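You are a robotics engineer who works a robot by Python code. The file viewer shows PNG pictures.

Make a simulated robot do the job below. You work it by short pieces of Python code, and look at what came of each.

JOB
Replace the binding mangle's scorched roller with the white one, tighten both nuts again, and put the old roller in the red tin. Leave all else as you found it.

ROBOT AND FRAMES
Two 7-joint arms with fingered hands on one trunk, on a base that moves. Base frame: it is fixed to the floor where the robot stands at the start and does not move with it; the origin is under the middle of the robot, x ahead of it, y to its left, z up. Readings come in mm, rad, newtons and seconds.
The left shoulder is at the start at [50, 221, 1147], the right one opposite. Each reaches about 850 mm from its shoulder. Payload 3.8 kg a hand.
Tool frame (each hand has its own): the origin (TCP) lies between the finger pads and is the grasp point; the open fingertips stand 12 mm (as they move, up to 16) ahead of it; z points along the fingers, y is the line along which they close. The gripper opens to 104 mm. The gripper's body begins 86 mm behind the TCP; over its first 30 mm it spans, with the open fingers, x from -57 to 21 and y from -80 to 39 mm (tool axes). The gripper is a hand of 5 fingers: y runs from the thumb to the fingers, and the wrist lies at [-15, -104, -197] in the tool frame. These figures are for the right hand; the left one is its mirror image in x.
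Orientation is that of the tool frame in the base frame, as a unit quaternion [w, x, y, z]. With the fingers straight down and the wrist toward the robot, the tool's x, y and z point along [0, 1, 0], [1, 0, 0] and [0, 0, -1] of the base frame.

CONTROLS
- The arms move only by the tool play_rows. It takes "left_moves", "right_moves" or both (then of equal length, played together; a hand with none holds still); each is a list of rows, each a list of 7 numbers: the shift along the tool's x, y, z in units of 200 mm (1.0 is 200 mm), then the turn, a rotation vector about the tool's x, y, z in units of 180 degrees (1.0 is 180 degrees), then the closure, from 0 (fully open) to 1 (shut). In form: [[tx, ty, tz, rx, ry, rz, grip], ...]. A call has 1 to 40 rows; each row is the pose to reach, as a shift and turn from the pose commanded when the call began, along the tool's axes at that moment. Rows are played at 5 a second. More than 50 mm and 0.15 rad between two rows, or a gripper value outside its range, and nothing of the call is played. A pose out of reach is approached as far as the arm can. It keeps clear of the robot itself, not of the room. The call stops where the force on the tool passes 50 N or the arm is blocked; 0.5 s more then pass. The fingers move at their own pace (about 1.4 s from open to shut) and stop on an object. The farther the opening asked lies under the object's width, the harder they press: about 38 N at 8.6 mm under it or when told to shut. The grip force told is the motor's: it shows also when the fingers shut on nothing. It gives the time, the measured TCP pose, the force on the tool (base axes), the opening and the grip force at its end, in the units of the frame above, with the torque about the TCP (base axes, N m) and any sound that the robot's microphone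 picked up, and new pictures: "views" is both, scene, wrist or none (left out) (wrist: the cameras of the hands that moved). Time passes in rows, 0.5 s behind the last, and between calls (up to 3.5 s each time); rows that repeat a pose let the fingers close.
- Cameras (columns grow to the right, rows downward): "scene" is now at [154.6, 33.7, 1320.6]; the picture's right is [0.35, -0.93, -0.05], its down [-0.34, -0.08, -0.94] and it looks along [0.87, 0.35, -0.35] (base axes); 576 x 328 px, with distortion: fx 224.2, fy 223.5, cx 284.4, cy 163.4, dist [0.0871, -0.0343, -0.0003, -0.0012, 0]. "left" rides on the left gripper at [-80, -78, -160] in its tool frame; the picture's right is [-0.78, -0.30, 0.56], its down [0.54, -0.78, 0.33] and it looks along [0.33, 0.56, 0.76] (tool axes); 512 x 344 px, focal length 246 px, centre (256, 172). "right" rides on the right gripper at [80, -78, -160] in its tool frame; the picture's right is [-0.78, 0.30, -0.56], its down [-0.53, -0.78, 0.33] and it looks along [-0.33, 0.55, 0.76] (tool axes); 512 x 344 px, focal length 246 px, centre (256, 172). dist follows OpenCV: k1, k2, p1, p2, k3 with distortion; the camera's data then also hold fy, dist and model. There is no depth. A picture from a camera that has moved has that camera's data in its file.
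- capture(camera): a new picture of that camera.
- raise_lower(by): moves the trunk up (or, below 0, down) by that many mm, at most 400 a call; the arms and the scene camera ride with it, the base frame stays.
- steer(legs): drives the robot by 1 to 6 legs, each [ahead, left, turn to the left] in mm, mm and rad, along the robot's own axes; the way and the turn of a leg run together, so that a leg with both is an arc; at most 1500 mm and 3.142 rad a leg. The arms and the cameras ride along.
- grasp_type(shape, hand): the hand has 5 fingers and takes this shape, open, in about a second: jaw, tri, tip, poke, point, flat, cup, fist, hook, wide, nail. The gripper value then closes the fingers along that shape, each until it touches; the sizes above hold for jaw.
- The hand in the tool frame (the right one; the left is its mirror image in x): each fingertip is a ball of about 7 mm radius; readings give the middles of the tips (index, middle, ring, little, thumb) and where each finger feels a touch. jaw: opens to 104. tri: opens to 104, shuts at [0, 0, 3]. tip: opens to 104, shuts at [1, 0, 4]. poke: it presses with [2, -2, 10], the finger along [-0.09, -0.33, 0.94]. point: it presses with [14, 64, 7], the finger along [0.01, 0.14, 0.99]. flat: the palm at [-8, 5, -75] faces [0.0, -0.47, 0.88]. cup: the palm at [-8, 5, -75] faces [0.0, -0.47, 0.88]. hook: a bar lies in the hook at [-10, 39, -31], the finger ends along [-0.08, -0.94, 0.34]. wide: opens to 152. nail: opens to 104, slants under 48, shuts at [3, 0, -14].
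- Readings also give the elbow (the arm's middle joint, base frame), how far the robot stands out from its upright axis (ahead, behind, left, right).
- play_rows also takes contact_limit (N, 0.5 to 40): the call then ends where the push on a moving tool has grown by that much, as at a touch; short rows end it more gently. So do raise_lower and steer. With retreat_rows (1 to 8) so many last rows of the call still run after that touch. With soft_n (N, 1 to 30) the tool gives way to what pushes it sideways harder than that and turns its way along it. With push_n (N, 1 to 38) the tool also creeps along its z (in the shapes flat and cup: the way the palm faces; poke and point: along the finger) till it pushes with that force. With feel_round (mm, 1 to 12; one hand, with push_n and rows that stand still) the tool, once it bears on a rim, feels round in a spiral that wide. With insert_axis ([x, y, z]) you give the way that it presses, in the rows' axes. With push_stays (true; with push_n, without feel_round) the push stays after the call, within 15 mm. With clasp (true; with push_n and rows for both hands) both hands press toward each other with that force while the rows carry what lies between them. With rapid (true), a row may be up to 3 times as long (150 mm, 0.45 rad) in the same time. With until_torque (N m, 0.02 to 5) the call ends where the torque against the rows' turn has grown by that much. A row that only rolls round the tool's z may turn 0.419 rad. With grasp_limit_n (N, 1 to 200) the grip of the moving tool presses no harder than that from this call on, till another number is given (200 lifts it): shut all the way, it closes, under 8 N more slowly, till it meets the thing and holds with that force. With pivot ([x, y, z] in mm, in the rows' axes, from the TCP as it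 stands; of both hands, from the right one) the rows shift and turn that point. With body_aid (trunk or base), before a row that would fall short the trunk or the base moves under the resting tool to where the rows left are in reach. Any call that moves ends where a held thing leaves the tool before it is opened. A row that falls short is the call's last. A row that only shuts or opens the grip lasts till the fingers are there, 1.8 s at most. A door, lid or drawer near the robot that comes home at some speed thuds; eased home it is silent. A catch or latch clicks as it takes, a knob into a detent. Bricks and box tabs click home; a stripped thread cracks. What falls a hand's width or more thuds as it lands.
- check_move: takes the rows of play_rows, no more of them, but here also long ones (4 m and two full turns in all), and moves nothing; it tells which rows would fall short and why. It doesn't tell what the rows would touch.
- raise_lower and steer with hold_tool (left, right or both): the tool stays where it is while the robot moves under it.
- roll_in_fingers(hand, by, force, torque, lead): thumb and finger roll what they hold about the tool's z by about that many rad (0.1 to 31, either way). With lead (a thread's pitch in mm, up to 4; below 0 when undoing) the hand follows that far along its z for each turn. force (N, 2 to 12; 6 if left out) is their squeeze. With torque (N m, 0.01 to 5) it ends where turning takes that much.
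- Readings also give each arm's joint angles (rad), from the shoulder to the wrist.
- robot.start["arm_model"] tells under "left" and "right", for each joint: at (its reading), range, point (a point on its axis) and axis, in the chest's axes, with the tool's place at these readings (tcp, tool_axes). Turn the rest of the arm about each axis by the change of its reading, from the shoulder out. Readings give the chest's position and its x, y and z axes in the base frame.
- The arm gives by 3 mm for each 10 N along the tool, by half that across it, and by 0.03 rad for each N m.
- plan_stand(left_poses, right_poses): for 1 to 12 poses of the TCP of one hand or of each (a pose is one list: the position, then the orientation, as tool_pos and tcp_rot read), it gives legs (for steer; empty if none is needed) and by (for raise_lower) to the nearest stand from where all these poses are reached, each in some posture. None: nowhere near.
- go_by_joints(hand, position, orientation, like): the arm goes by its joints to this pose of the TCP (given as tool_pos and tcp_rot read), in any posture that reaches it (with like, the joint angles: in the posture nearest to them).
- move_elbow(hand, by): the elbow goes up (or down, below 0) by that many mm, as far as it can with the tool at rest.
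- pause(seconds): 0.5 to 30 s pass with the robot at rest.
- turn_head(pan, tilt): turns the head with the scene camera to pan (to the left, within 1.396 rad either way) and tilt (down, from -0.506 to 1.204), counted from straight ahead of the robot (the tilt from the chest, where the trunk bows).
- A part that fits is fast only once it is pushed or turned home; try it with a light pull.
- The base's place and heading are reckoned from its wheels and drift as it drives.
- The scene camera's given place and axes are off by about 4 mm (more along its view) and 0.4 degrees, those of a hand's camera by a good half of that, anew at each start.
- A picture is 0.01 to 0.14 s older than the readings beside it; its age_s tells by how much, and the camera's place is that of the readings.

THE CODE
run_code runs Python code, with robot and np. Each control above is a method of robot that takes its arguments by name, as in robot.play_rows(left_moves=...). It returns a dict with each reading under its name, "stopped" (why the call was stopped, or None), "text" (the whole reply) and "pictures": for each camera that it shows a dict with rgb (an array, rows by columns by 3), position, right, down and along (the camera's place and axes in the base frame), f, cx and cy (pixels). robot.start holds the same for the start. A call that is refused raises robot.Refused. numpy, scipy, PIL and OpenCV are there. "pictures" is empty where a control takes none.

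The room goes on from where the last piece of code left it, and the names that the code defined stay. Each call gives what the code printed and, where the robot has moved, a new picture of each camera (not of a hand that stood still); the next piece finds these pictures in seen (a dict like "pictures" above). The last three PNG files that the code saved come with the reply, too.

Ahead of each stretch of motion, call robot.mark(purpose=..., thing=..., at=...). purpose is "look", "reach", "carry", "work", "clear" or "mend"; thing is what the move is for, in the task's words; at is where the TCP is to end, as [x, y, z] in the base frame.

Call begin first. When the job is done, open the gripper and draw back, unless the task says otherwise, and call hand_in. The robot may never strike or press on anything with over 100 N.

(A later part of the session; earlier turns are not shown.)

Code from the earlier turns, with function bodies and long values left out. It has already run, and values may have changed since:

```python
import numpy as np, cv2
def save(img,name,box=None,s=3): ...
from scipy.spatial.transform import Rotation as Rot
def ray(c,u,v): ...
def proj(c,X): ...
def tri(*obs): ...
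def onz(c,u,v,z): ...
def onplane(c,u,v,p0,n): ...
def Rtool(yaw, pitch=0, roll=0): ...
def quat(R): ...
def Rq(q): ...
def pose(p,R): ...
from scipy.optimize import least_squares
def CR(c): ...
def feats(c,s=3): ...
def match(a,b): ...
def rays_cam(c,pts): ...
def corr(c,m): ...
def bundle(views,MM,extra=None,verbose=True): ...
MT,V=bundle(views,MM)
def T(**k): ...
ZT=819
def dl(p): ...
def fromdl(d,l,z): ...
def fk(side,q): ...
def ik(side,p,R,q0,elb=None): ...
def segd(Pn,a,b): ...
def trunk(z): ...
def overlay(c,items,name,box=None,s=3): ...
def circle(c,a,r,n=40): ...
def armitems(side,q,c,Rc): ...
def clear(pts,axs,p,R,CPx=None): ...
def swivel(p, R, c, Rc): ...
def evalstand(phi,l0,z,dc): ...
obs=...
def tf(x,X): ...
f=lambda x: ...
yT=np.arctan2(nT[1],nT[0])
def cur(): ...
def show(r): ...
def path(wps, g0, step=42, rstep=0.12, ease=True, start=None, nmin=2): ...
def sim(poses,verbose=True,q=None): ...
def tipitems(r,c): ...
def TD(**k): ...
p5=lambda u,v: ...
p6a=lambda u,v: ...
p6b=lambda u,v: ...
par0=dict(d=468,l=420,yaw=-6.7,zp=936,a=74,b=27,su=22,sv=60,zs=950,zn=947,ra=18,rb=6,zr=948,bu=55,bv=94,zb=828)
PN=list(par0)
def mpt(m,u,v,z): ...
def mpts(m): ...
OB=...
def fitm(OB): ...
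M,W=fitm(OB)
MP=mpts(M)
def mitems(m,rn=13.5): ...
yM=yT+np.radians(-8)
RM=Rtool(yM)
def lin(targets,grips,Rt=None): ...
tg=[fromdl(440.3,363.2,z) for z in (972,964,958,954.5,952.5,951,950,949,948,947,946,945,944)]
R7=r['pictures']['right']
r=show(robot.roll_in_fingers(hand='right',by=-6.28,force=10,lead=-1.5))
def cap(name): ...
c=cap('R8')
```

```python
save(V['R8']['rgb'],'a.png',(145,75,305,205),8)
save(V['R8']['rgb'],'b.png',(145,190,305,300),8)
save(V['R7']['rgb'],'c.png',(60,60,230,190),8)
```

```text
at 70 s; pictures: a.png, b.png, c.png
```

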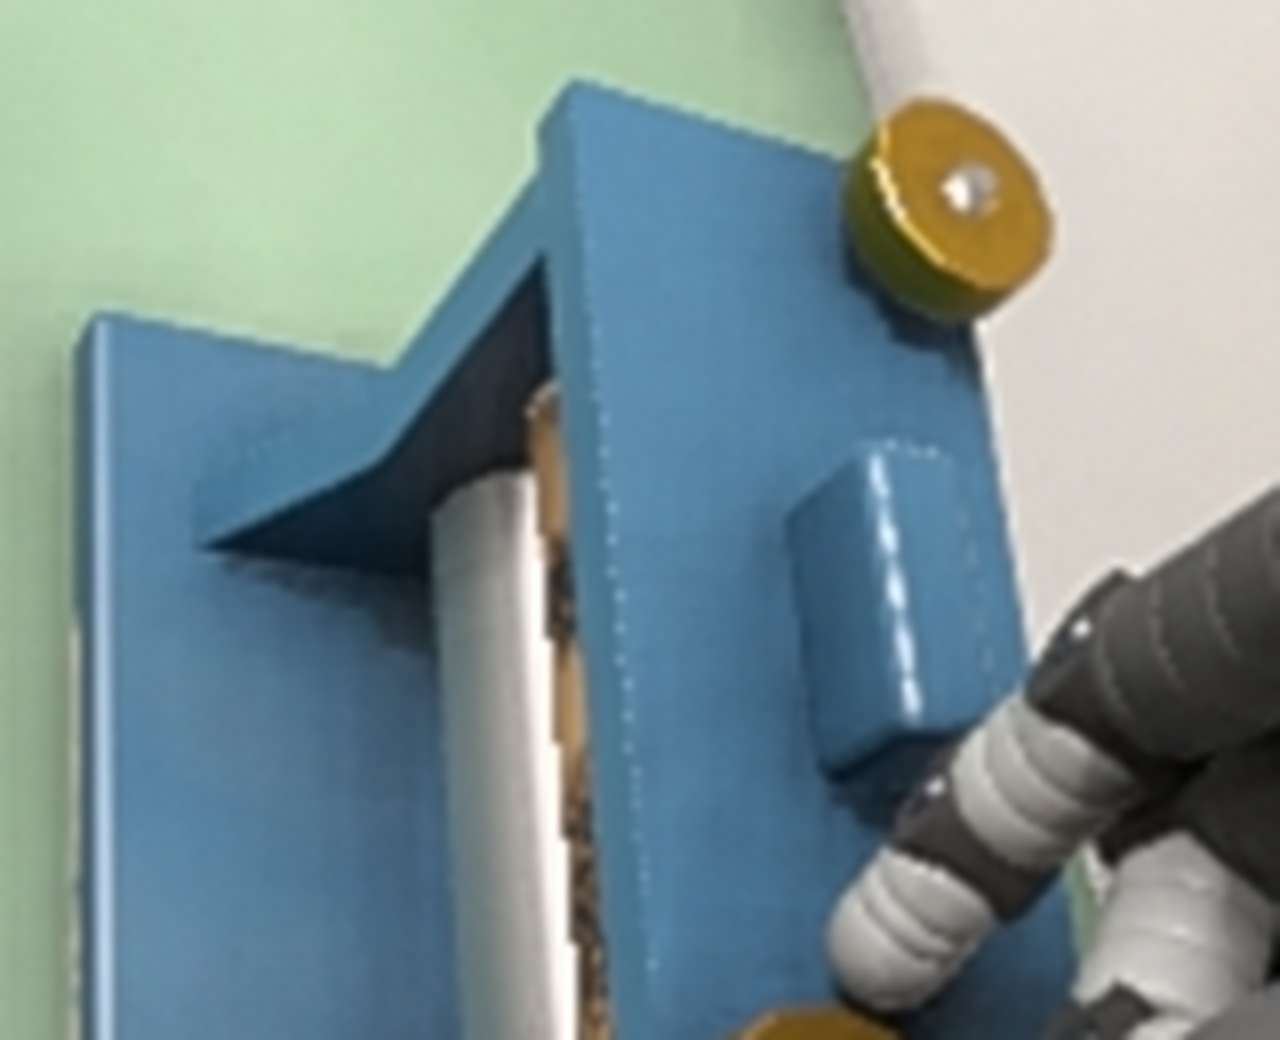

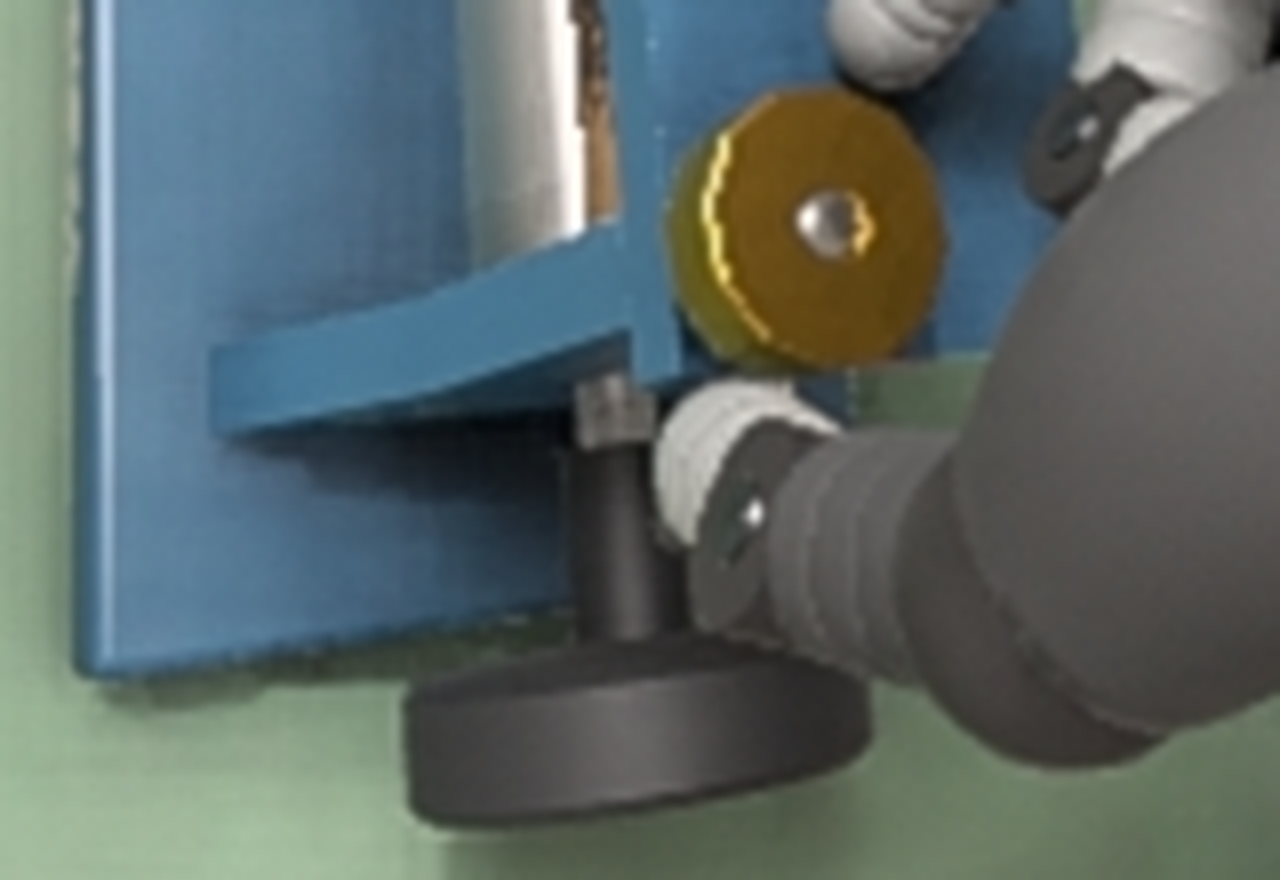

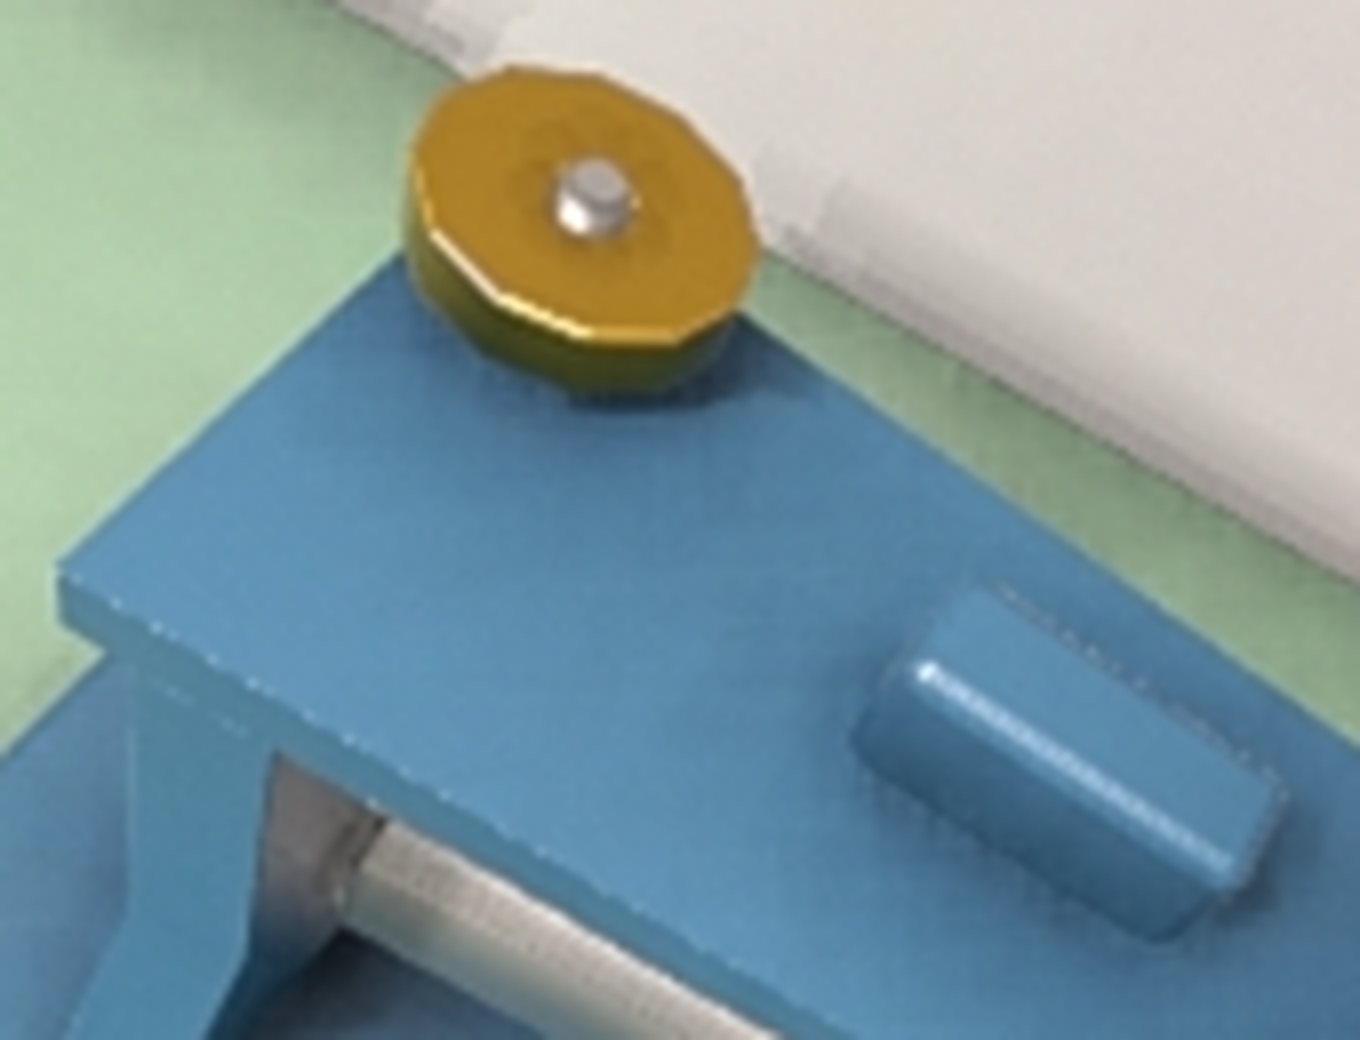

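```python
p8a=lambda u,v:(145+u/8,75+v/8)
p8b=lambda u,v:(145+u/8,190+v/8)
p7c=lambda u,v:(60+u/8,60+v/8)
p7a=lambda u,v:(190+u/9,160+v/9)
OB2=OB+[('R8','sL',p8a(980,180),.3),('R8','nL',p8a(962,196),.3),('R8','pFL',p8a(575,78),.4),('R8','bFL',p8a(100,314),.6),('R8','bFR',p8b(103,668),.6),('R8','rFL',p8a(874,450),.6),('R8','rFR',p8a(912,728),.6),('R8','rBL',p8a(955,455),.7),('R8','sR',p8b(838,220),.4),
('R7','sL',p7c(598,180),.3),('R7','nL',p7c(588,205),.3),('R7','pFL',p7c(55,568),.4),('R7','rFL',p7c(925,672),.6),('R7','rFR',p7c(1230,880),.6),('R7','rBR',p7c(1288,790),.6),('R7','rBL',p7c(980,580),.6),('R7','sR',p7a(565,498),.4),('R7','nR',p7a(548,516),.3)]
M,W=fitm(OB2);MP=mpts(M);print({k:dl(v).tolist() for k,v in MP.items()})
for dz in (0,1,2,3): print(dz,((proj(W['R8'],MP['nR']+[0,0,dz])[0]-[145,190])*8).round())
overlay(W['R8'],mitems(M)+[(circle(MP['nR']+[0,0,2],[0,0,1],13.5),'cyan','line')],'a.png',(190,80,290,250),7)
```

```text
cost 64.7 {'d': (467.1, 1.0), 'l': (420.1, 0.8), 'yaw': (-8.3, 0.2), 'zp': (936.6, 1.5), 'a': (72.0, 0.5), 'b': (28.2, 0.4), 'su': (19.4, 0.3), 'sv': (59.9, 0.4), 'zs': (953.1, 1.4), 'zn': (949.7, 1.5), 'ra': (16.4, 0.2), 'rb': (5.4, 0.2), 'zr': (955.8, 1.5), 'bu': (57.9, 0.6), 'bv': (93.4, 0.8), 'zb': (830.6, 2.6)} [-0.04  0.06 -0.03] [-1.1 -0.1 -0.2]
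{'sR': [439.3, 363.6, 953.1], 'sL': [494.9, 476.6, 953.1], 'nR': [439.3, 363.6, 949.7], 'nL': [494.9, 476.6, 949.7], 'pFL': [449.5, 495.4, 936.6], 'pBR': [484.7, 344.8, 936.6], 'pBL': [505.4, 487.3, 936.6], 'rFL': [464.1, 437.1, 955.8], 'rBR': [470.1, 403.1, 955.8], 'rFR': [459.4, 404.7, 955.8], 'rBL': [474.8, 435.5, 955.8], 'bFL': [423.2, 520.9, 830.6], 'bFR': [396.4, 335.9, 830.6]}
0 [819. 229.]
1 [824. 227.]
2 [829. 225.]
3 [835. 223.]
at 70 s; pictures: a.png
```

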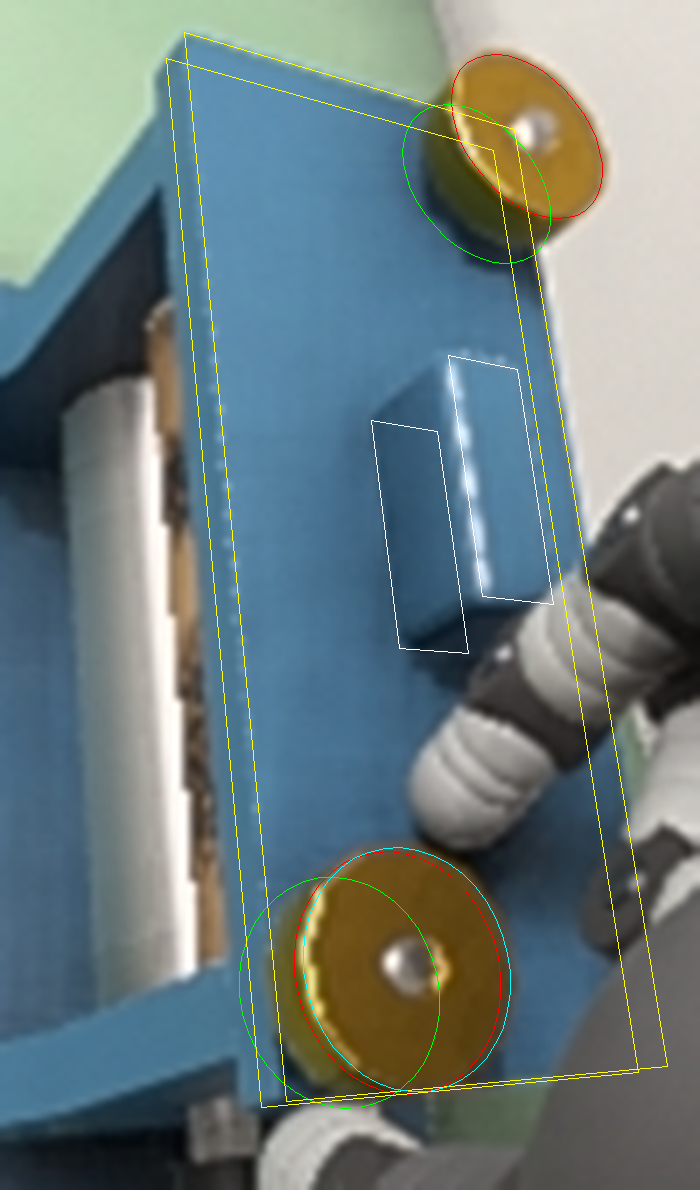

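```python
r=show(robot.roll_in_fingers(hand='right',by=-15.7,force=8,lead=-1.8))
c=cap('R9')
p,R=cur()
overlay(c,tipitems(r,c)+[(circle(MP['nR']+[0,0,dz],[0,0,1],13.5),col,'line') for dz,col in((0,'red'),(7,'cyan'))],'a.png',(190,160,310,290),9)
```

```text
t 138.5 stopped None | tcp [934.3, 155.0, 957.0] dl [441.7, 365.1, 957.0] rot(d,l,z) deg [0.0, 0.9, 61.3]
   F [-0.1, 0.1, 0.0] M [0.0, 0.0, 0.01] w 28.5 gf 0.1 q [0.564, 1.194, -0.466, 1.026, 1.653, -0.981, -0.721] elbow [104.5, 140.0, 1193.5]
    right_mean force: [0.02, 0.31, -0.48]
    right_fingertips: [[0.1, 22.8, 4.3], [-8.7, -4.6, -46.8], [-25.2, -6.4, -55.8], [-35.9, -7.2, -62.4], [0.3, -22.5, 2.8]]
    fingers rolled: -8.552
    strokes: 6
at 139 s; pictures: scene, right, a.png
```

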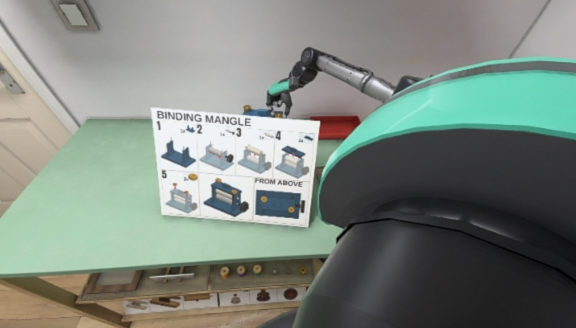

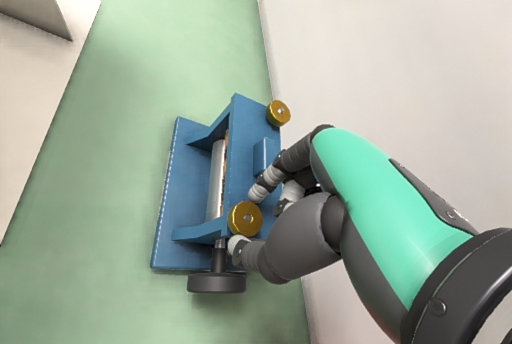

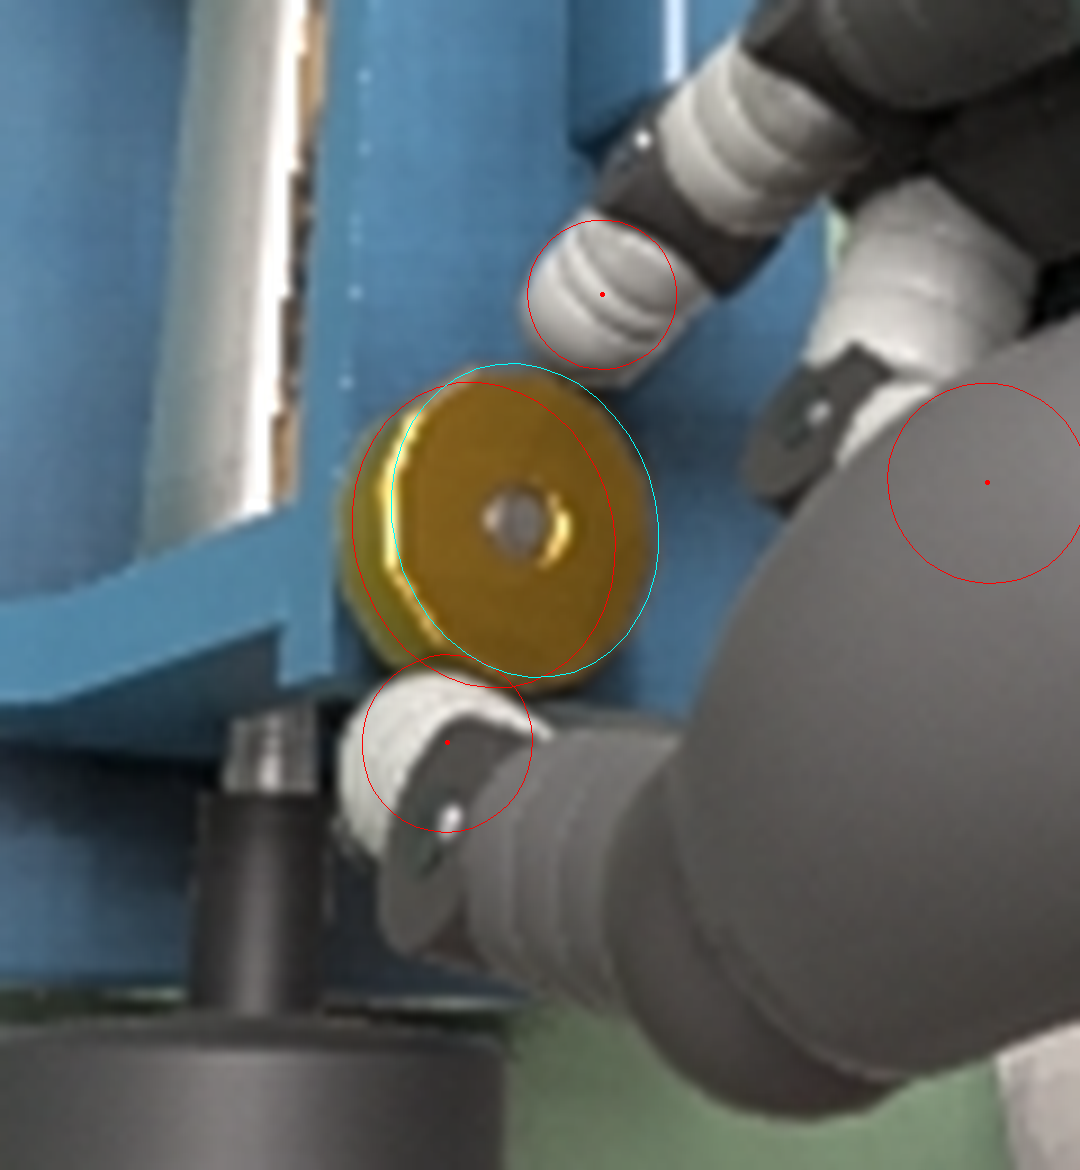

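```python
print(r['text'][-400:])
p,R=cur()
q=sim([(p,Rtool(yT+np.radians(a))) for a in (61,45,30,15,0,-15,-30,-40)])
print(r['chest position'])
```

```text
-0.466, 1.026, 1.653, -0.981, -0.721]
right_elbow: [663.8, -147.0, 1193.5]
trunk travel left (down, up): [-354.0, 103.0]
robot x, y, heading: [185.4, -11.3, 1.081]
stands out: [542.0, 391.0, 582.0, 680.0]
chest position: [175.7, -30.0, 1282.8]
chest axes: [[0.4659, 0.8843, -0.0295], [-0.8847, 0.4661, 0.0], [0.0138, 0.0261, 0.9996]]
head pan, tilt: [-0.899, 0.799]
fingers rolled: -8.552
strokes: 6
[442.0, 365.0, 957.0] err 0 [0.55, 1.2, -0.46, 1.04, 1.66, -0.96, -0.72] elbow [104.0, 136.0, 1192.0] cam 80
[442.0, 365.0, 957.0] err 0 [0.46, 1.3, -0.51, 1.22, 1.5, -0.79, -0.23] elbow [99.0, 116.0, 1208.0] cam 72
[442.0, 365.0, 957.0] err 0 [0.46, 1.34, -0.57, 1.33, 1.22, -0.77, 0.28] elbow [98.0, 109.0, 1217.0] cam 72
[442.0, 365.0, 957.0] err 0 [0.48, 1.32, -0.59, 1.39, 0.96, -0.88, 0.72] elbow [99.0, 113.0, 1213.0] fore 68
[442.0, 365.0, 957.0] err 0 [0.52, 1.26, -0.6, 1.41, 0.77, -1.06, 1.03] elbow [102.0, 125.0, 1201.0] fore 59
[442.0, 365.0, 957.0] err 0 [0.59, 1.17, -0.6, 1.38, 0.63, -1.26, 1.26] elbow [106.0, 145.0, 1186.0] fore 52
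[442.0, 365.0, 957.0] err 0 [0.67, 1.07, -0.61, 1.3, 0.53, -1.45, 1.44] elbow [111.0, 172.0, 1172.0] fore 46
[442.0, 365.0, 957.0] err 0 [0.73, 1.0, -0.62, 1.22, 0.47, -1.56, 1.54] elbow [114.0, 194.0, 1166.0] fore 43
[175.7, -30.0, 1282.8]
at 139 s; pictures: none, as the robot has not moved
```

```python
r=show(robot.move_elbow(hand='right',by=60))
r=show(robot.roll_in_fingers(hand='right',by=-31,force=8,lead=-2))
c=cap('R10')
overlay(c,tipitems(r,c)+[(circle(MP['nR']+[0,0,dz],[0,0,1],13.5),col,'line') for dz,col in((0,'red'),(7,'cyan'))],'a.png',(190,160,310,290),9)
```

```text
t 140.2 stopped None | tcp [934.0, 154.8, 957.4] dl [441.4, 365.0, 957.4] rot(d,l,z) deg [0.0, 0.8, 61.3]
   F [0.9, 0.8, 0.7] M [0.0, -0.02, -0.01] w 28.5 gf 0.1 q [1.196, 1.335, -1.454, 1.033, 2.1, -0.784, -0.798] elbow [120.1, 138.8, 1248.2]
    right_fingertips: [[0.1, 22.8, 4.3], [-8.9, -3.6, -48.6], [-24.9, -7.2, -54.8], [-35.9, -7.2, -62.4], [0.3, -22.5, 2.8]]
t 181.8 stopped the grip shut on nothing | tcp [934.4, 153.2, 966.7] dl [441.4, 363.4, 966.7] rot(d,l,z) deg [-0.2, 0.0, 23.7]
   F [0.3, -0.4, 2.0] M [-0.03, -0.01, -0.01] w 0.1 gf 17.6 q [1.011, 1.435, -1.243, 1.381, 1.216, -0.719, 0.538] elbow [104.4, 108.0, 1249.2]
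    right_mean force: [-0.01, -0.09, 0.71]
    right_fingertips: [[1.9, 5.6, 4.4], [-8.0, -2.3, -58.4], [-24.9, -5.3, -65.0], [-36.6, -5.2, -70.5], [-0.9, -2.5, 2.3]]
    fingers rolled: -2.967
    strokes: 4
    stopped: the grip shut on nothing
at 182 s; pictures: scene, right, a.png
```

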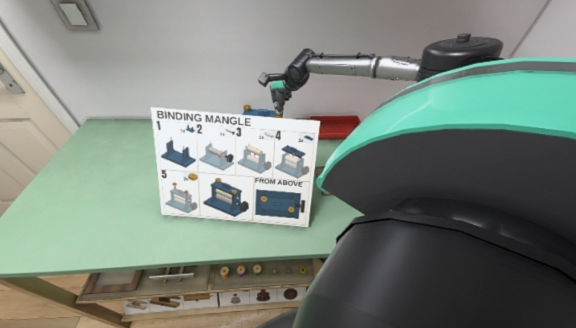

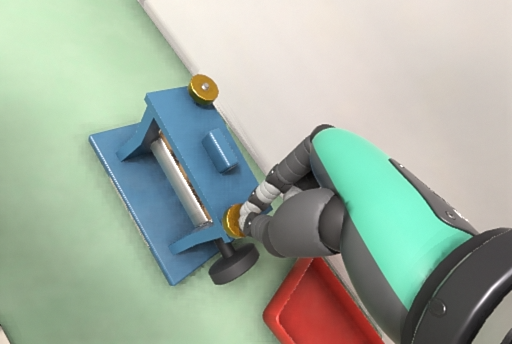

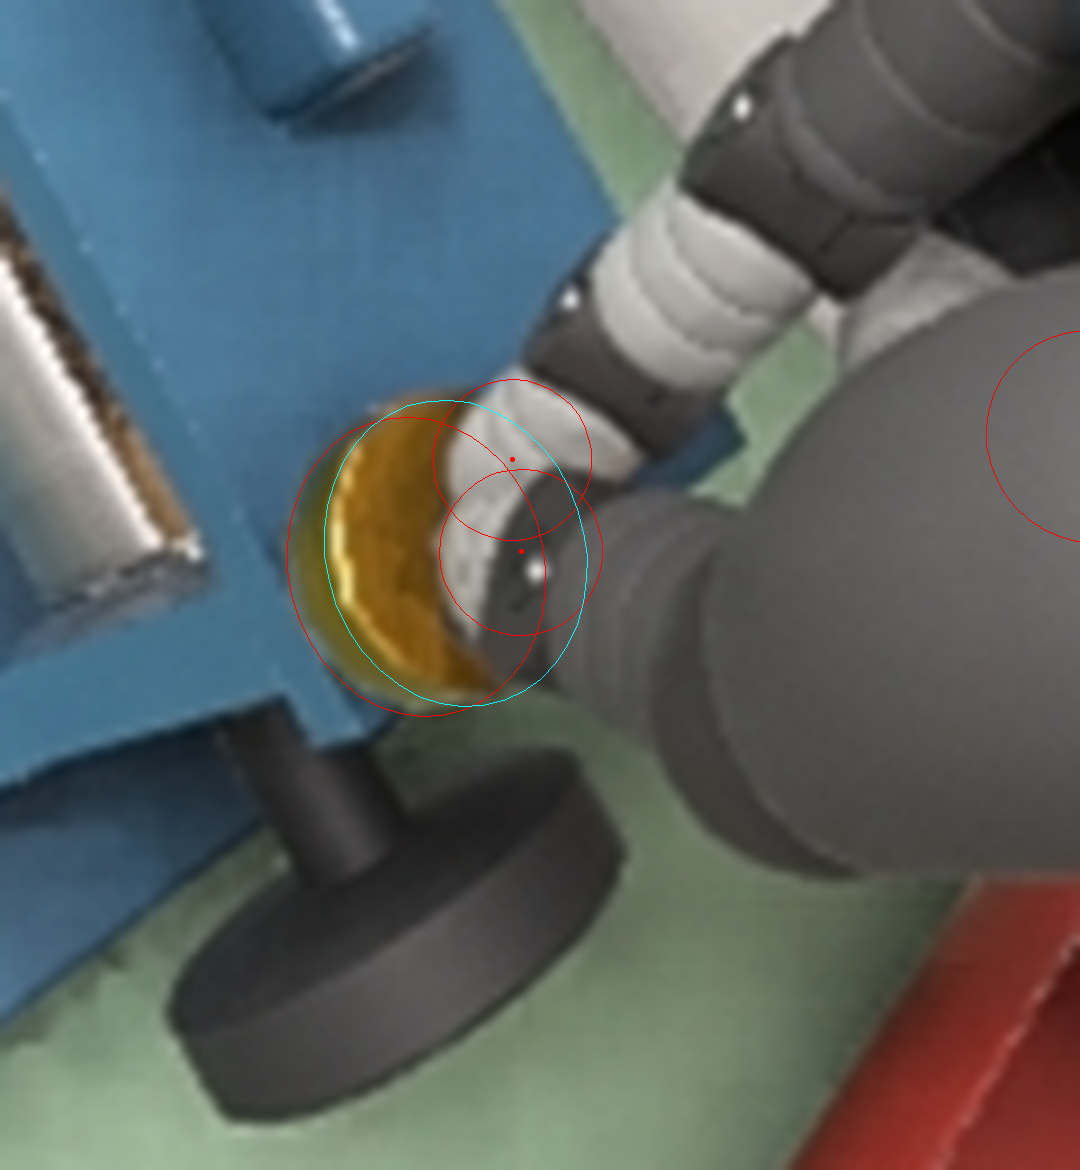

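```python
robot.mark(purpose="mend",thing="grip the near nut again, lower",at=fromdl(440.2,363.6,953).tolist())
Rn=Rtool(yT+np.radians(23))
tg=[fromdl(440.5,363.6,z) for z in (968,968,968,964,958,954,953)]
r=show(robot.play_rows(right_moves=lin(tg,[.85,.7,.62,.62,.62,.62,.66],Rn),views='wrist'))
V['R11']=corr(r['pictures']['right'],MT['R']);c=V['R11']
overlay(c,tipitems(r,c)+[(circle(MP['nR']+[0,0,dz],[0,0,1],13.5),col,'line') for dz,col in((0,'red'),(7,'cyan'))],'a.png',(190,160,310,290),9)
```

```text
t 189.2 stopped None | tcp [932.4, 153.5, 952.6] dl [439.5, 364.1, 952.6] rot(d,l,z) deg [-0.1, 0.2, 23.0]
   F [-1.1, -0.3, -0.3] M [0.03, 0.0, 0.04] w 33.2 gf 0.1 q [0.99, 1.421, -1.251, 1.372, 1.19, -0.696, 0.578] elbow [106.2, 108.8, 1246.2]
    right_fingertips: [[0.4, 24.0, 3.6], [-7.7, -3.7, -47.6], [-25.1, -6.6, -55.9], [-35.4, -7.7, -60.9], [-0.3, -25.1, 3.0]]
    right joints allow a turn about the tool's z of: [1.92, -1.047]
at 189 s; pictures: scene, right, a.png
```

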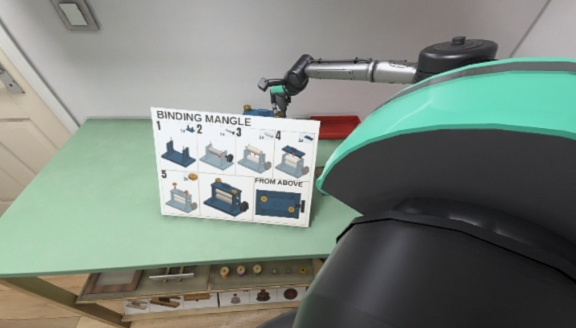

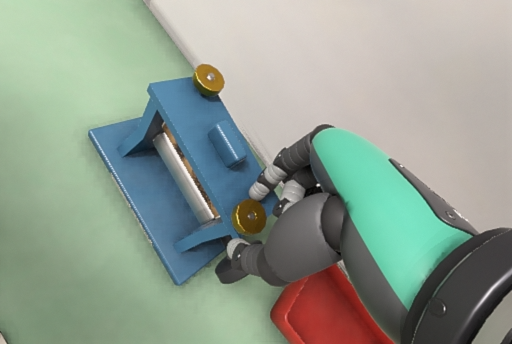

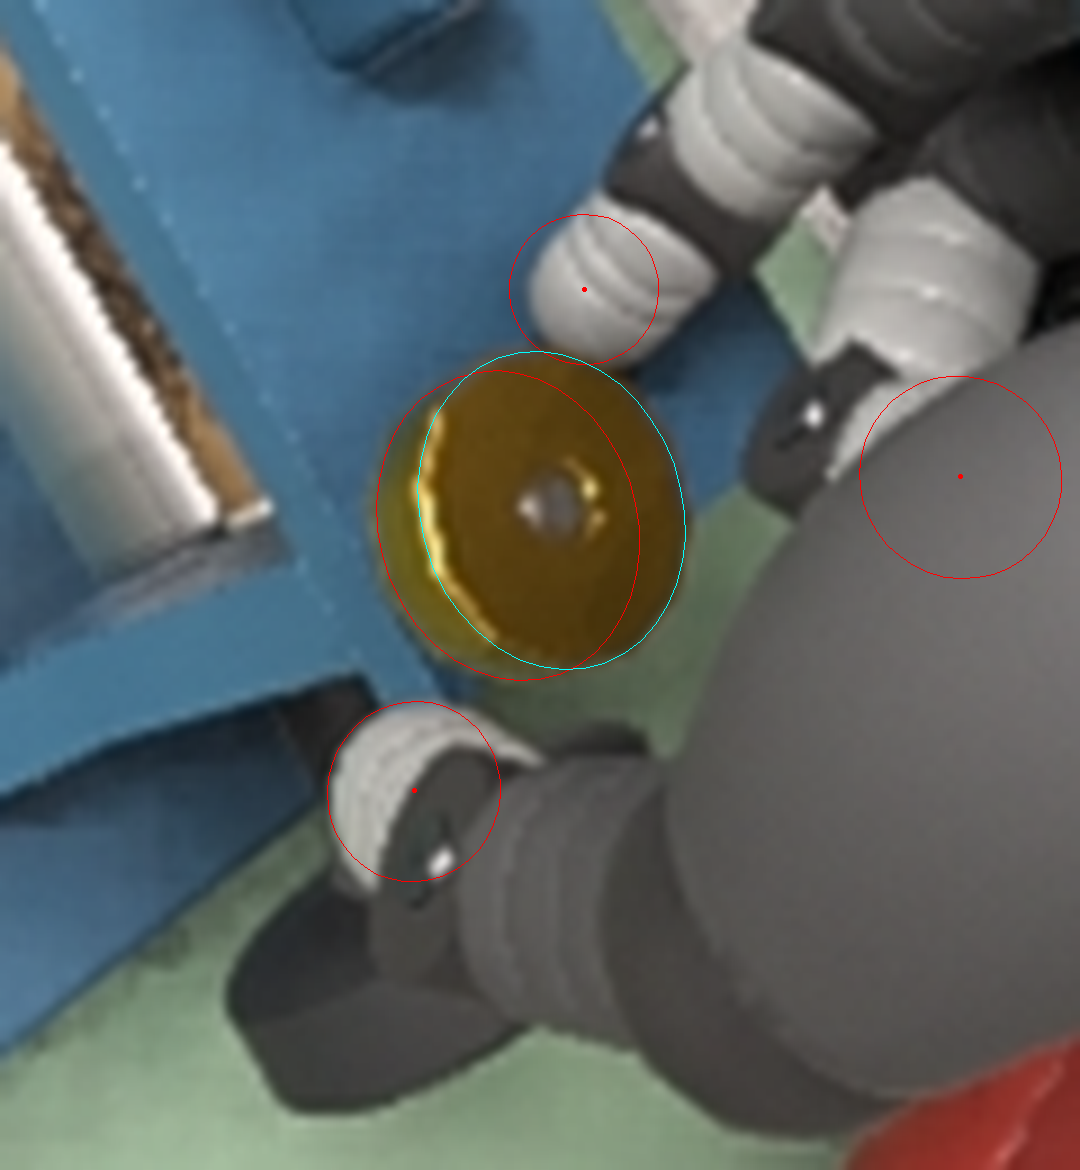

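```python
robot.mark(purpose="work",thing="unscrew the near nut",at=fromdl(440.2,363.6,960).tolist())
r=show(robot.roll_in_fingers(hand='right',by=-31,force=8,lead=-2))
c=cap('R12')
overlay(c,tipitems(r,c)+[(circle(MP['nR']+[0,0,dz],[0,0,1],13.5),col,'line') for dz,col in((0,'red'),(10,'cyan'))],'a.png',(190,160,310,290),9)
```

```text
t 257.1 stopped it has come off its thread and is still held | tcp [933.2, 152.6, 962.8] dl [440.0, 363.1, 962.8] rot(d,l,z) deg [-0.2, -0.3, 62.6]
   F [0.3, 0.6, -0.7] M [-0.01, 0.0, 0.01] w 17.9 gf 8.3 q [0.627, 1.258, -0.616, 1.054, 1.766, -0.927, -0.749] elbow [107.2, 131.9, 1207.7]
    right_fingertips: [[0.1, 17.0, 4.1], [-8.6, -2.0, -59.5], [-25.4, -4.4, -66.3], [-37.0, -6.2, -70.3], [-0.5, -19.3, 2.7]]
    right_touch: [[0.3, 12.5, 4.5], -, -, -, [-0.2, -13.2, 2.5]]
    fingers rolled: -10.123
    strokes: 7
    stopped: it has come off its thread and is still held
at 257 s; pictures: scene, right, a.png
```

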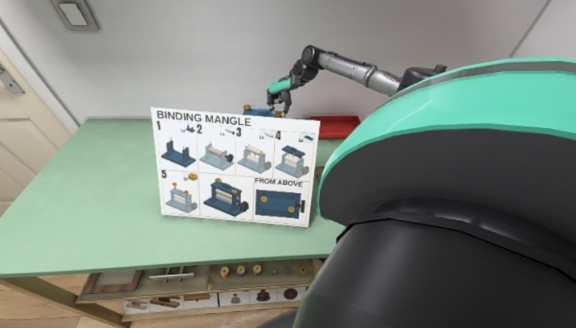

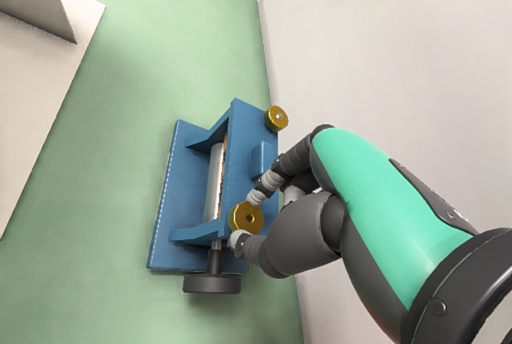

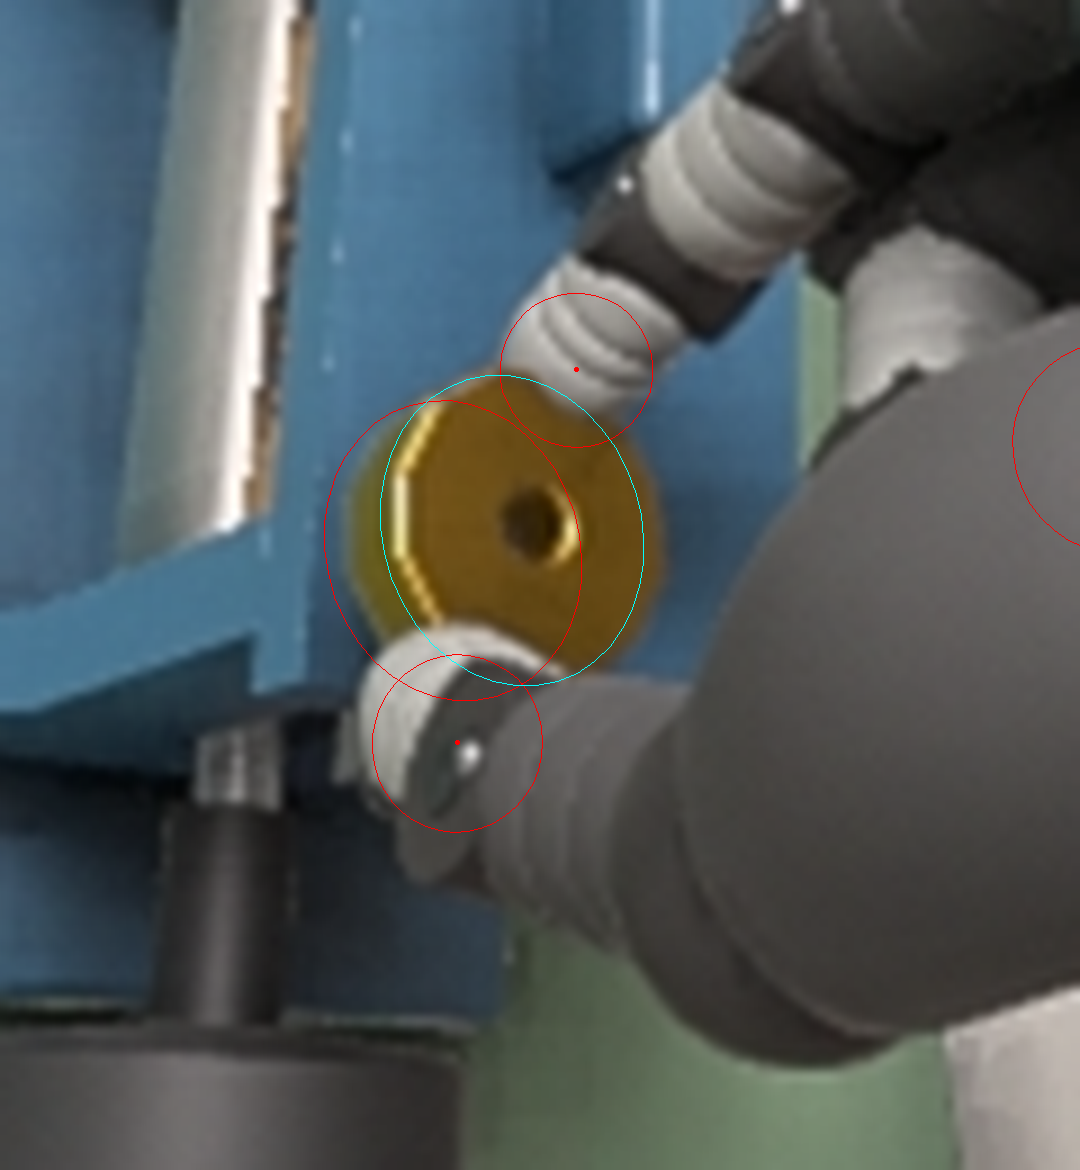

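```python
offR=cur()
Rp=Rtool(yT+np.radians(20))
p,R=cur()
rows,poses=path([(p+[0,0,24],R,1),(fromdl(415,255,992),Rtool(yT+np.radians(42)),1),(fromdl(358,112,915),Rtool(yT+np.radians(22)),1),(fromdl(352,98,848),Rp,1)],1,step=36)
sim(poses);print(robot.check_move(right_moves=rows)['text'])
```

```text
[440.0, 363.0, 980.0] err 0 [0.63, 1.29, -0.61, 1.09, 1.77, -0.94, -0.72] elbow [108.0, 126.0, 1216.0] cam 87
[439.0, 359.0, 988.0] err 0 [0.61, 1.32, -0.61, 1.12, 1.78, -0.94, -0.7] elbow [106.0, 120.0, 1222.0] cam 90
[434.0, 332.0, 990.0] err 0 [0.48, 1.45, -0.6, 1.22, 1.88, -0.83, -0.61] elbow [96.0, 96.0, 1246.0] cam 87
[425.0, 294.0, 992.0] err 0 [0.31, 1.65, -0.66, 1.33, 2.08, -0.64, -0.54] elbow [84.0, 75.0, 1294.0] cam 82
[416.0, 258.0, 992.0] err 0 [0.27, 1.8, -0.8, 1.41, 2.28, -0.49, -0.54] elbow [73.0, 69.0, 1332.0] cam 78
[407.0, 229.0, 989.0] err 0 [0.31, 1.88, -0.93, 1.47, 2.39, -0.4, -0.56] elbow [63.0, 63.0, 1351.0] cam 73
[395.0, 199.0, 980.0] err 0 [0.37, 1.94, -1.08, 1.51, 2.48, -0.33, -0.59] elbow [53.0, 57.0, 1362.0] cam 70
[383.0, 169.0, 966.0] err 0 [0.45, 1.96, -1.22, 1.54, 2.55, -0.26, -0.63] elbow [44.0, 49.0, 1364.0] cam 71
[371.0, 142.0, 949.0] err 0 [0.53, 1.97, -1.36, 1.56, 2.61, -0.21, -0.68] elbow [37.0, 41.0, 1360.0] cam 77
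[362.0, 122.0, 930.0] err 0 [0.63, 1.95, -1.49, 1.55, 2.66, -0.17, -0.74] elbow [32.0, 34.0, 1350.0] cam 86
[357.0, 110.0, 910.0] err 0 [0.73, 1.92, -1.61, 1.52, 2.7, -0.15, -0.79] elbow [32.0, 30.0, 1337.0] cam 92
[354.0, 102.0, 882.0] err 0 [0.89, 1.87, -1.78, 1.47, 2.74, -0.12, -0.86] elbow [34.0, 27.0, 1316.0] cam 96
[352.0, 98.0, 858.0] err 0 [1.07, 1.83, -1.97, 1.42, 2.8, -0.11, -0.94] elbow [36.0, 27.0, 1296.0] cam 97
[352.0, 98.0, 848.0] err 0 [1.17, 1.81, -2.07, 1.39, 2.83, -0.1, -0.99] elbow [37.0, 28.0, 1287.0] cam 97
every row is in reach
right fingertips at the last pose, as now bent (base frame): [[929.0, -116.0, 844.0], [918.0, -134.0, 907.0], [926.0, -148.0, 914.0], [931.0, -159.0, 918.0], [899.0, -136.0, 845.0]]
at 257 s; pictures: scene
```

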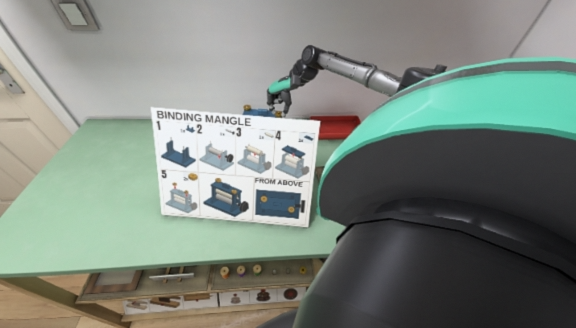

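```python
Rp=Rtool(yT+np.radians(-10))
rows,poses=path([(p+[0,0,24],R,1),(fromdl(425,290,995),Rtool(yT+np.radians(18)),1),(fromdl(370,135,925),Rtool(yT+np.radians(-8)),1),(fromdl(357,105,848),Rp,1)],1,step=36)
sim(poses);print(robot.check_move(right_moves=rows)['text'])
```

```text
[440.0, 363.0, 980.0] err 0 [0.63, 1.29, -0.61, 1.09, 1.77, -0.94, -0.72] elbow [108.0, 126.0, 1216.0] cam 87
[440.0, 362.0, 988.0] err 0 [0.63, 1.31, -0.61, 1.11, 1.77, -0.95, -0.7] elbow [107.0, 123.0, 1220.0] cam 90
[439.0, 358.0, 990.0] err 0 [0.6, 1.35, -0.61, 1.16, 1.76, -0.9, -0.62] elbow [104.0, 115.0, 1226.0] cam 90
[438.0, 351.0, 992.0] err 0 [0.55, 1.41, -0.63, 1.23, 1.75, -0.83, -0.47] elbow [100.0, 104.0, 1238.0] cam 88
[436.0, 342.0, 993.0] err 0 [0.51, 1.48, -0.66, 1.31, 1.7, -0.75, -0.26] elbow [95.0, 92.0, 1254.0] cam 86
[434.0, 330.0, 994.0] err 0 [0.47, 1.56, -0.69, 1.39, 1.61, -0.68, -0.01] elbow [90.0, 83.0, 1270.0] cam 85
[431.0, 316.0, 995.0] err 0 [0.44, 1.62, -0.72, 1.46, 1.49, -0.64, 0.26] elbow [85.0, 76.0, 1286.0] cam 85
[428.0, 302.0, 995.0] err 0 [0.41, 1.68, -0.74, 1.51, 1.39, -0.62, 0.5] elbow [80.0, 72.0, 1300.0] cam 87
[424.0, 286.0, 995.0] err 0 [0.39, 1.73, -0.77, 1.56, 1.31, -0.61, 0.68] elbow [76.0, 68.0, 1314.0] cam 89
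[417.0, 263.0, 990.0] err 0 [0.37, 1.8, -0.83, 1.6, 1.26, -0.58, 0.86] elbow [70.0, 65.0, 1331.0] hous 85
[406.0, 232.0, 980.0] err 0 [0.36, 1.87, -0.91, 1.65, 1.18, -0.53, 1.06] elbow [62.0, 62.0, 1348.0] hous 77
[394.0, 198.0, 967.0] err 0 [0.36, 1.92, -1.02, 1.68, 1.09, -0.48, 1.25] elbow [56.0, 59.0, 1360.0] cam 74
[382.0, 167.0, 950.0] err 0 [0.37, 1.95, -1.12, 1.7, 0.99, -0.44, 1.42] elbow [52.0, 56.0, 1364.0] cam 67
[373.0, 142.0, 932.0] err 0 [0.39, 1.94, -1.21, 1.69, 0.88, -0.41, 1.56] elbow [50.0, 53.0, 1360.0] cam 66
[366.0, 126.0, 911.0] err 0 [0.42, 1.91, -1.29, 1.67, 0.77, -0.39, 1.66] elbow [51.0, 51.0, 1351.0] cam 66
[361.0, 114.0, 882.0] err 0 [0.46, 1.85, -1.38, 1.62, 0.64, -0.37, 1.79] elbow [55.0, 50.0, 1332.0] cam 67
[358.0, 107.0, 858.0] err 0 [0.49, 1.8, -1.45, 1.57, 0.54, -0.36, 1.88] elbow [60.0, 51.0, 1316.0] cam 66
[357.0, 105.0, 848.0] err 0 [0.5, 1.77, -1.48, 1.54, 0.5, -0.35, 1.93] elbow [62.0, 52.0, 1309.0] cam 66
every row is in reach
right fingertips at the last pose, as now bent (base frame): [[935.0, -116.0, 844.0], [917.0, -126.0, 907.0], [916.0, -143.0, 914.0], [915.0, -155.0, 918.0], [899.0, -119.0, 845.0]]
at 257 s; pictures: scene
```

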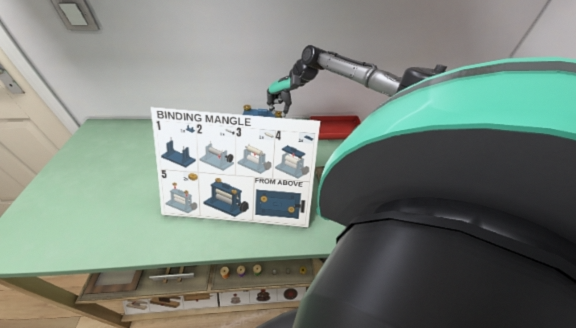

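```python
robot.mark(purpose="carry",thing="near nut, to the table beside the tray",at=fromdl(357,105,830).tolist())
r=show(robot.play_rows(right_moves=rows,grasp_limit_n=8,views='both'))
V['R13']=corr(r['pictures']['right'],MT['R']);c=V['R13']
overlay(c,[(circle(fromdl(357,105,ZT),[0,0,1],13.5),'red','line')],'a.png',None,3)
```

```text
t 261.1 stopped None | tcp [918.7, -115.5, 849.1] dl [359.2, 107.0, 849.1] rot(d,l,z) deg [0.0, 0.3, -9.8]
   F [0.2, 1.0, 0.2] M [-0.01, 0.01, 0.02] w 17.9 gf 7.7 q [0.48, 1.766, -1.445, 1.531, 0.55, -0.346, 1.871] elbow [64.0, 52.0, 1308.7]
    right_fingertips: [[0.1, 17.0, 4.1], [-8.6, -2.0, -59.5], [-25.4, -4.4, -66.3], [-37.0, -6.2, -70.3], [-0.4, -18.4, 2.5]]
    right_touch: [[0.1, 12.9, 3.7], -, -, -, [-0.1, -12.3, 2.6]]
    right joints allow a turn about the tool's z of: [2.094, -1.571]
at 261 s; pictures: scene, right, a.png
```

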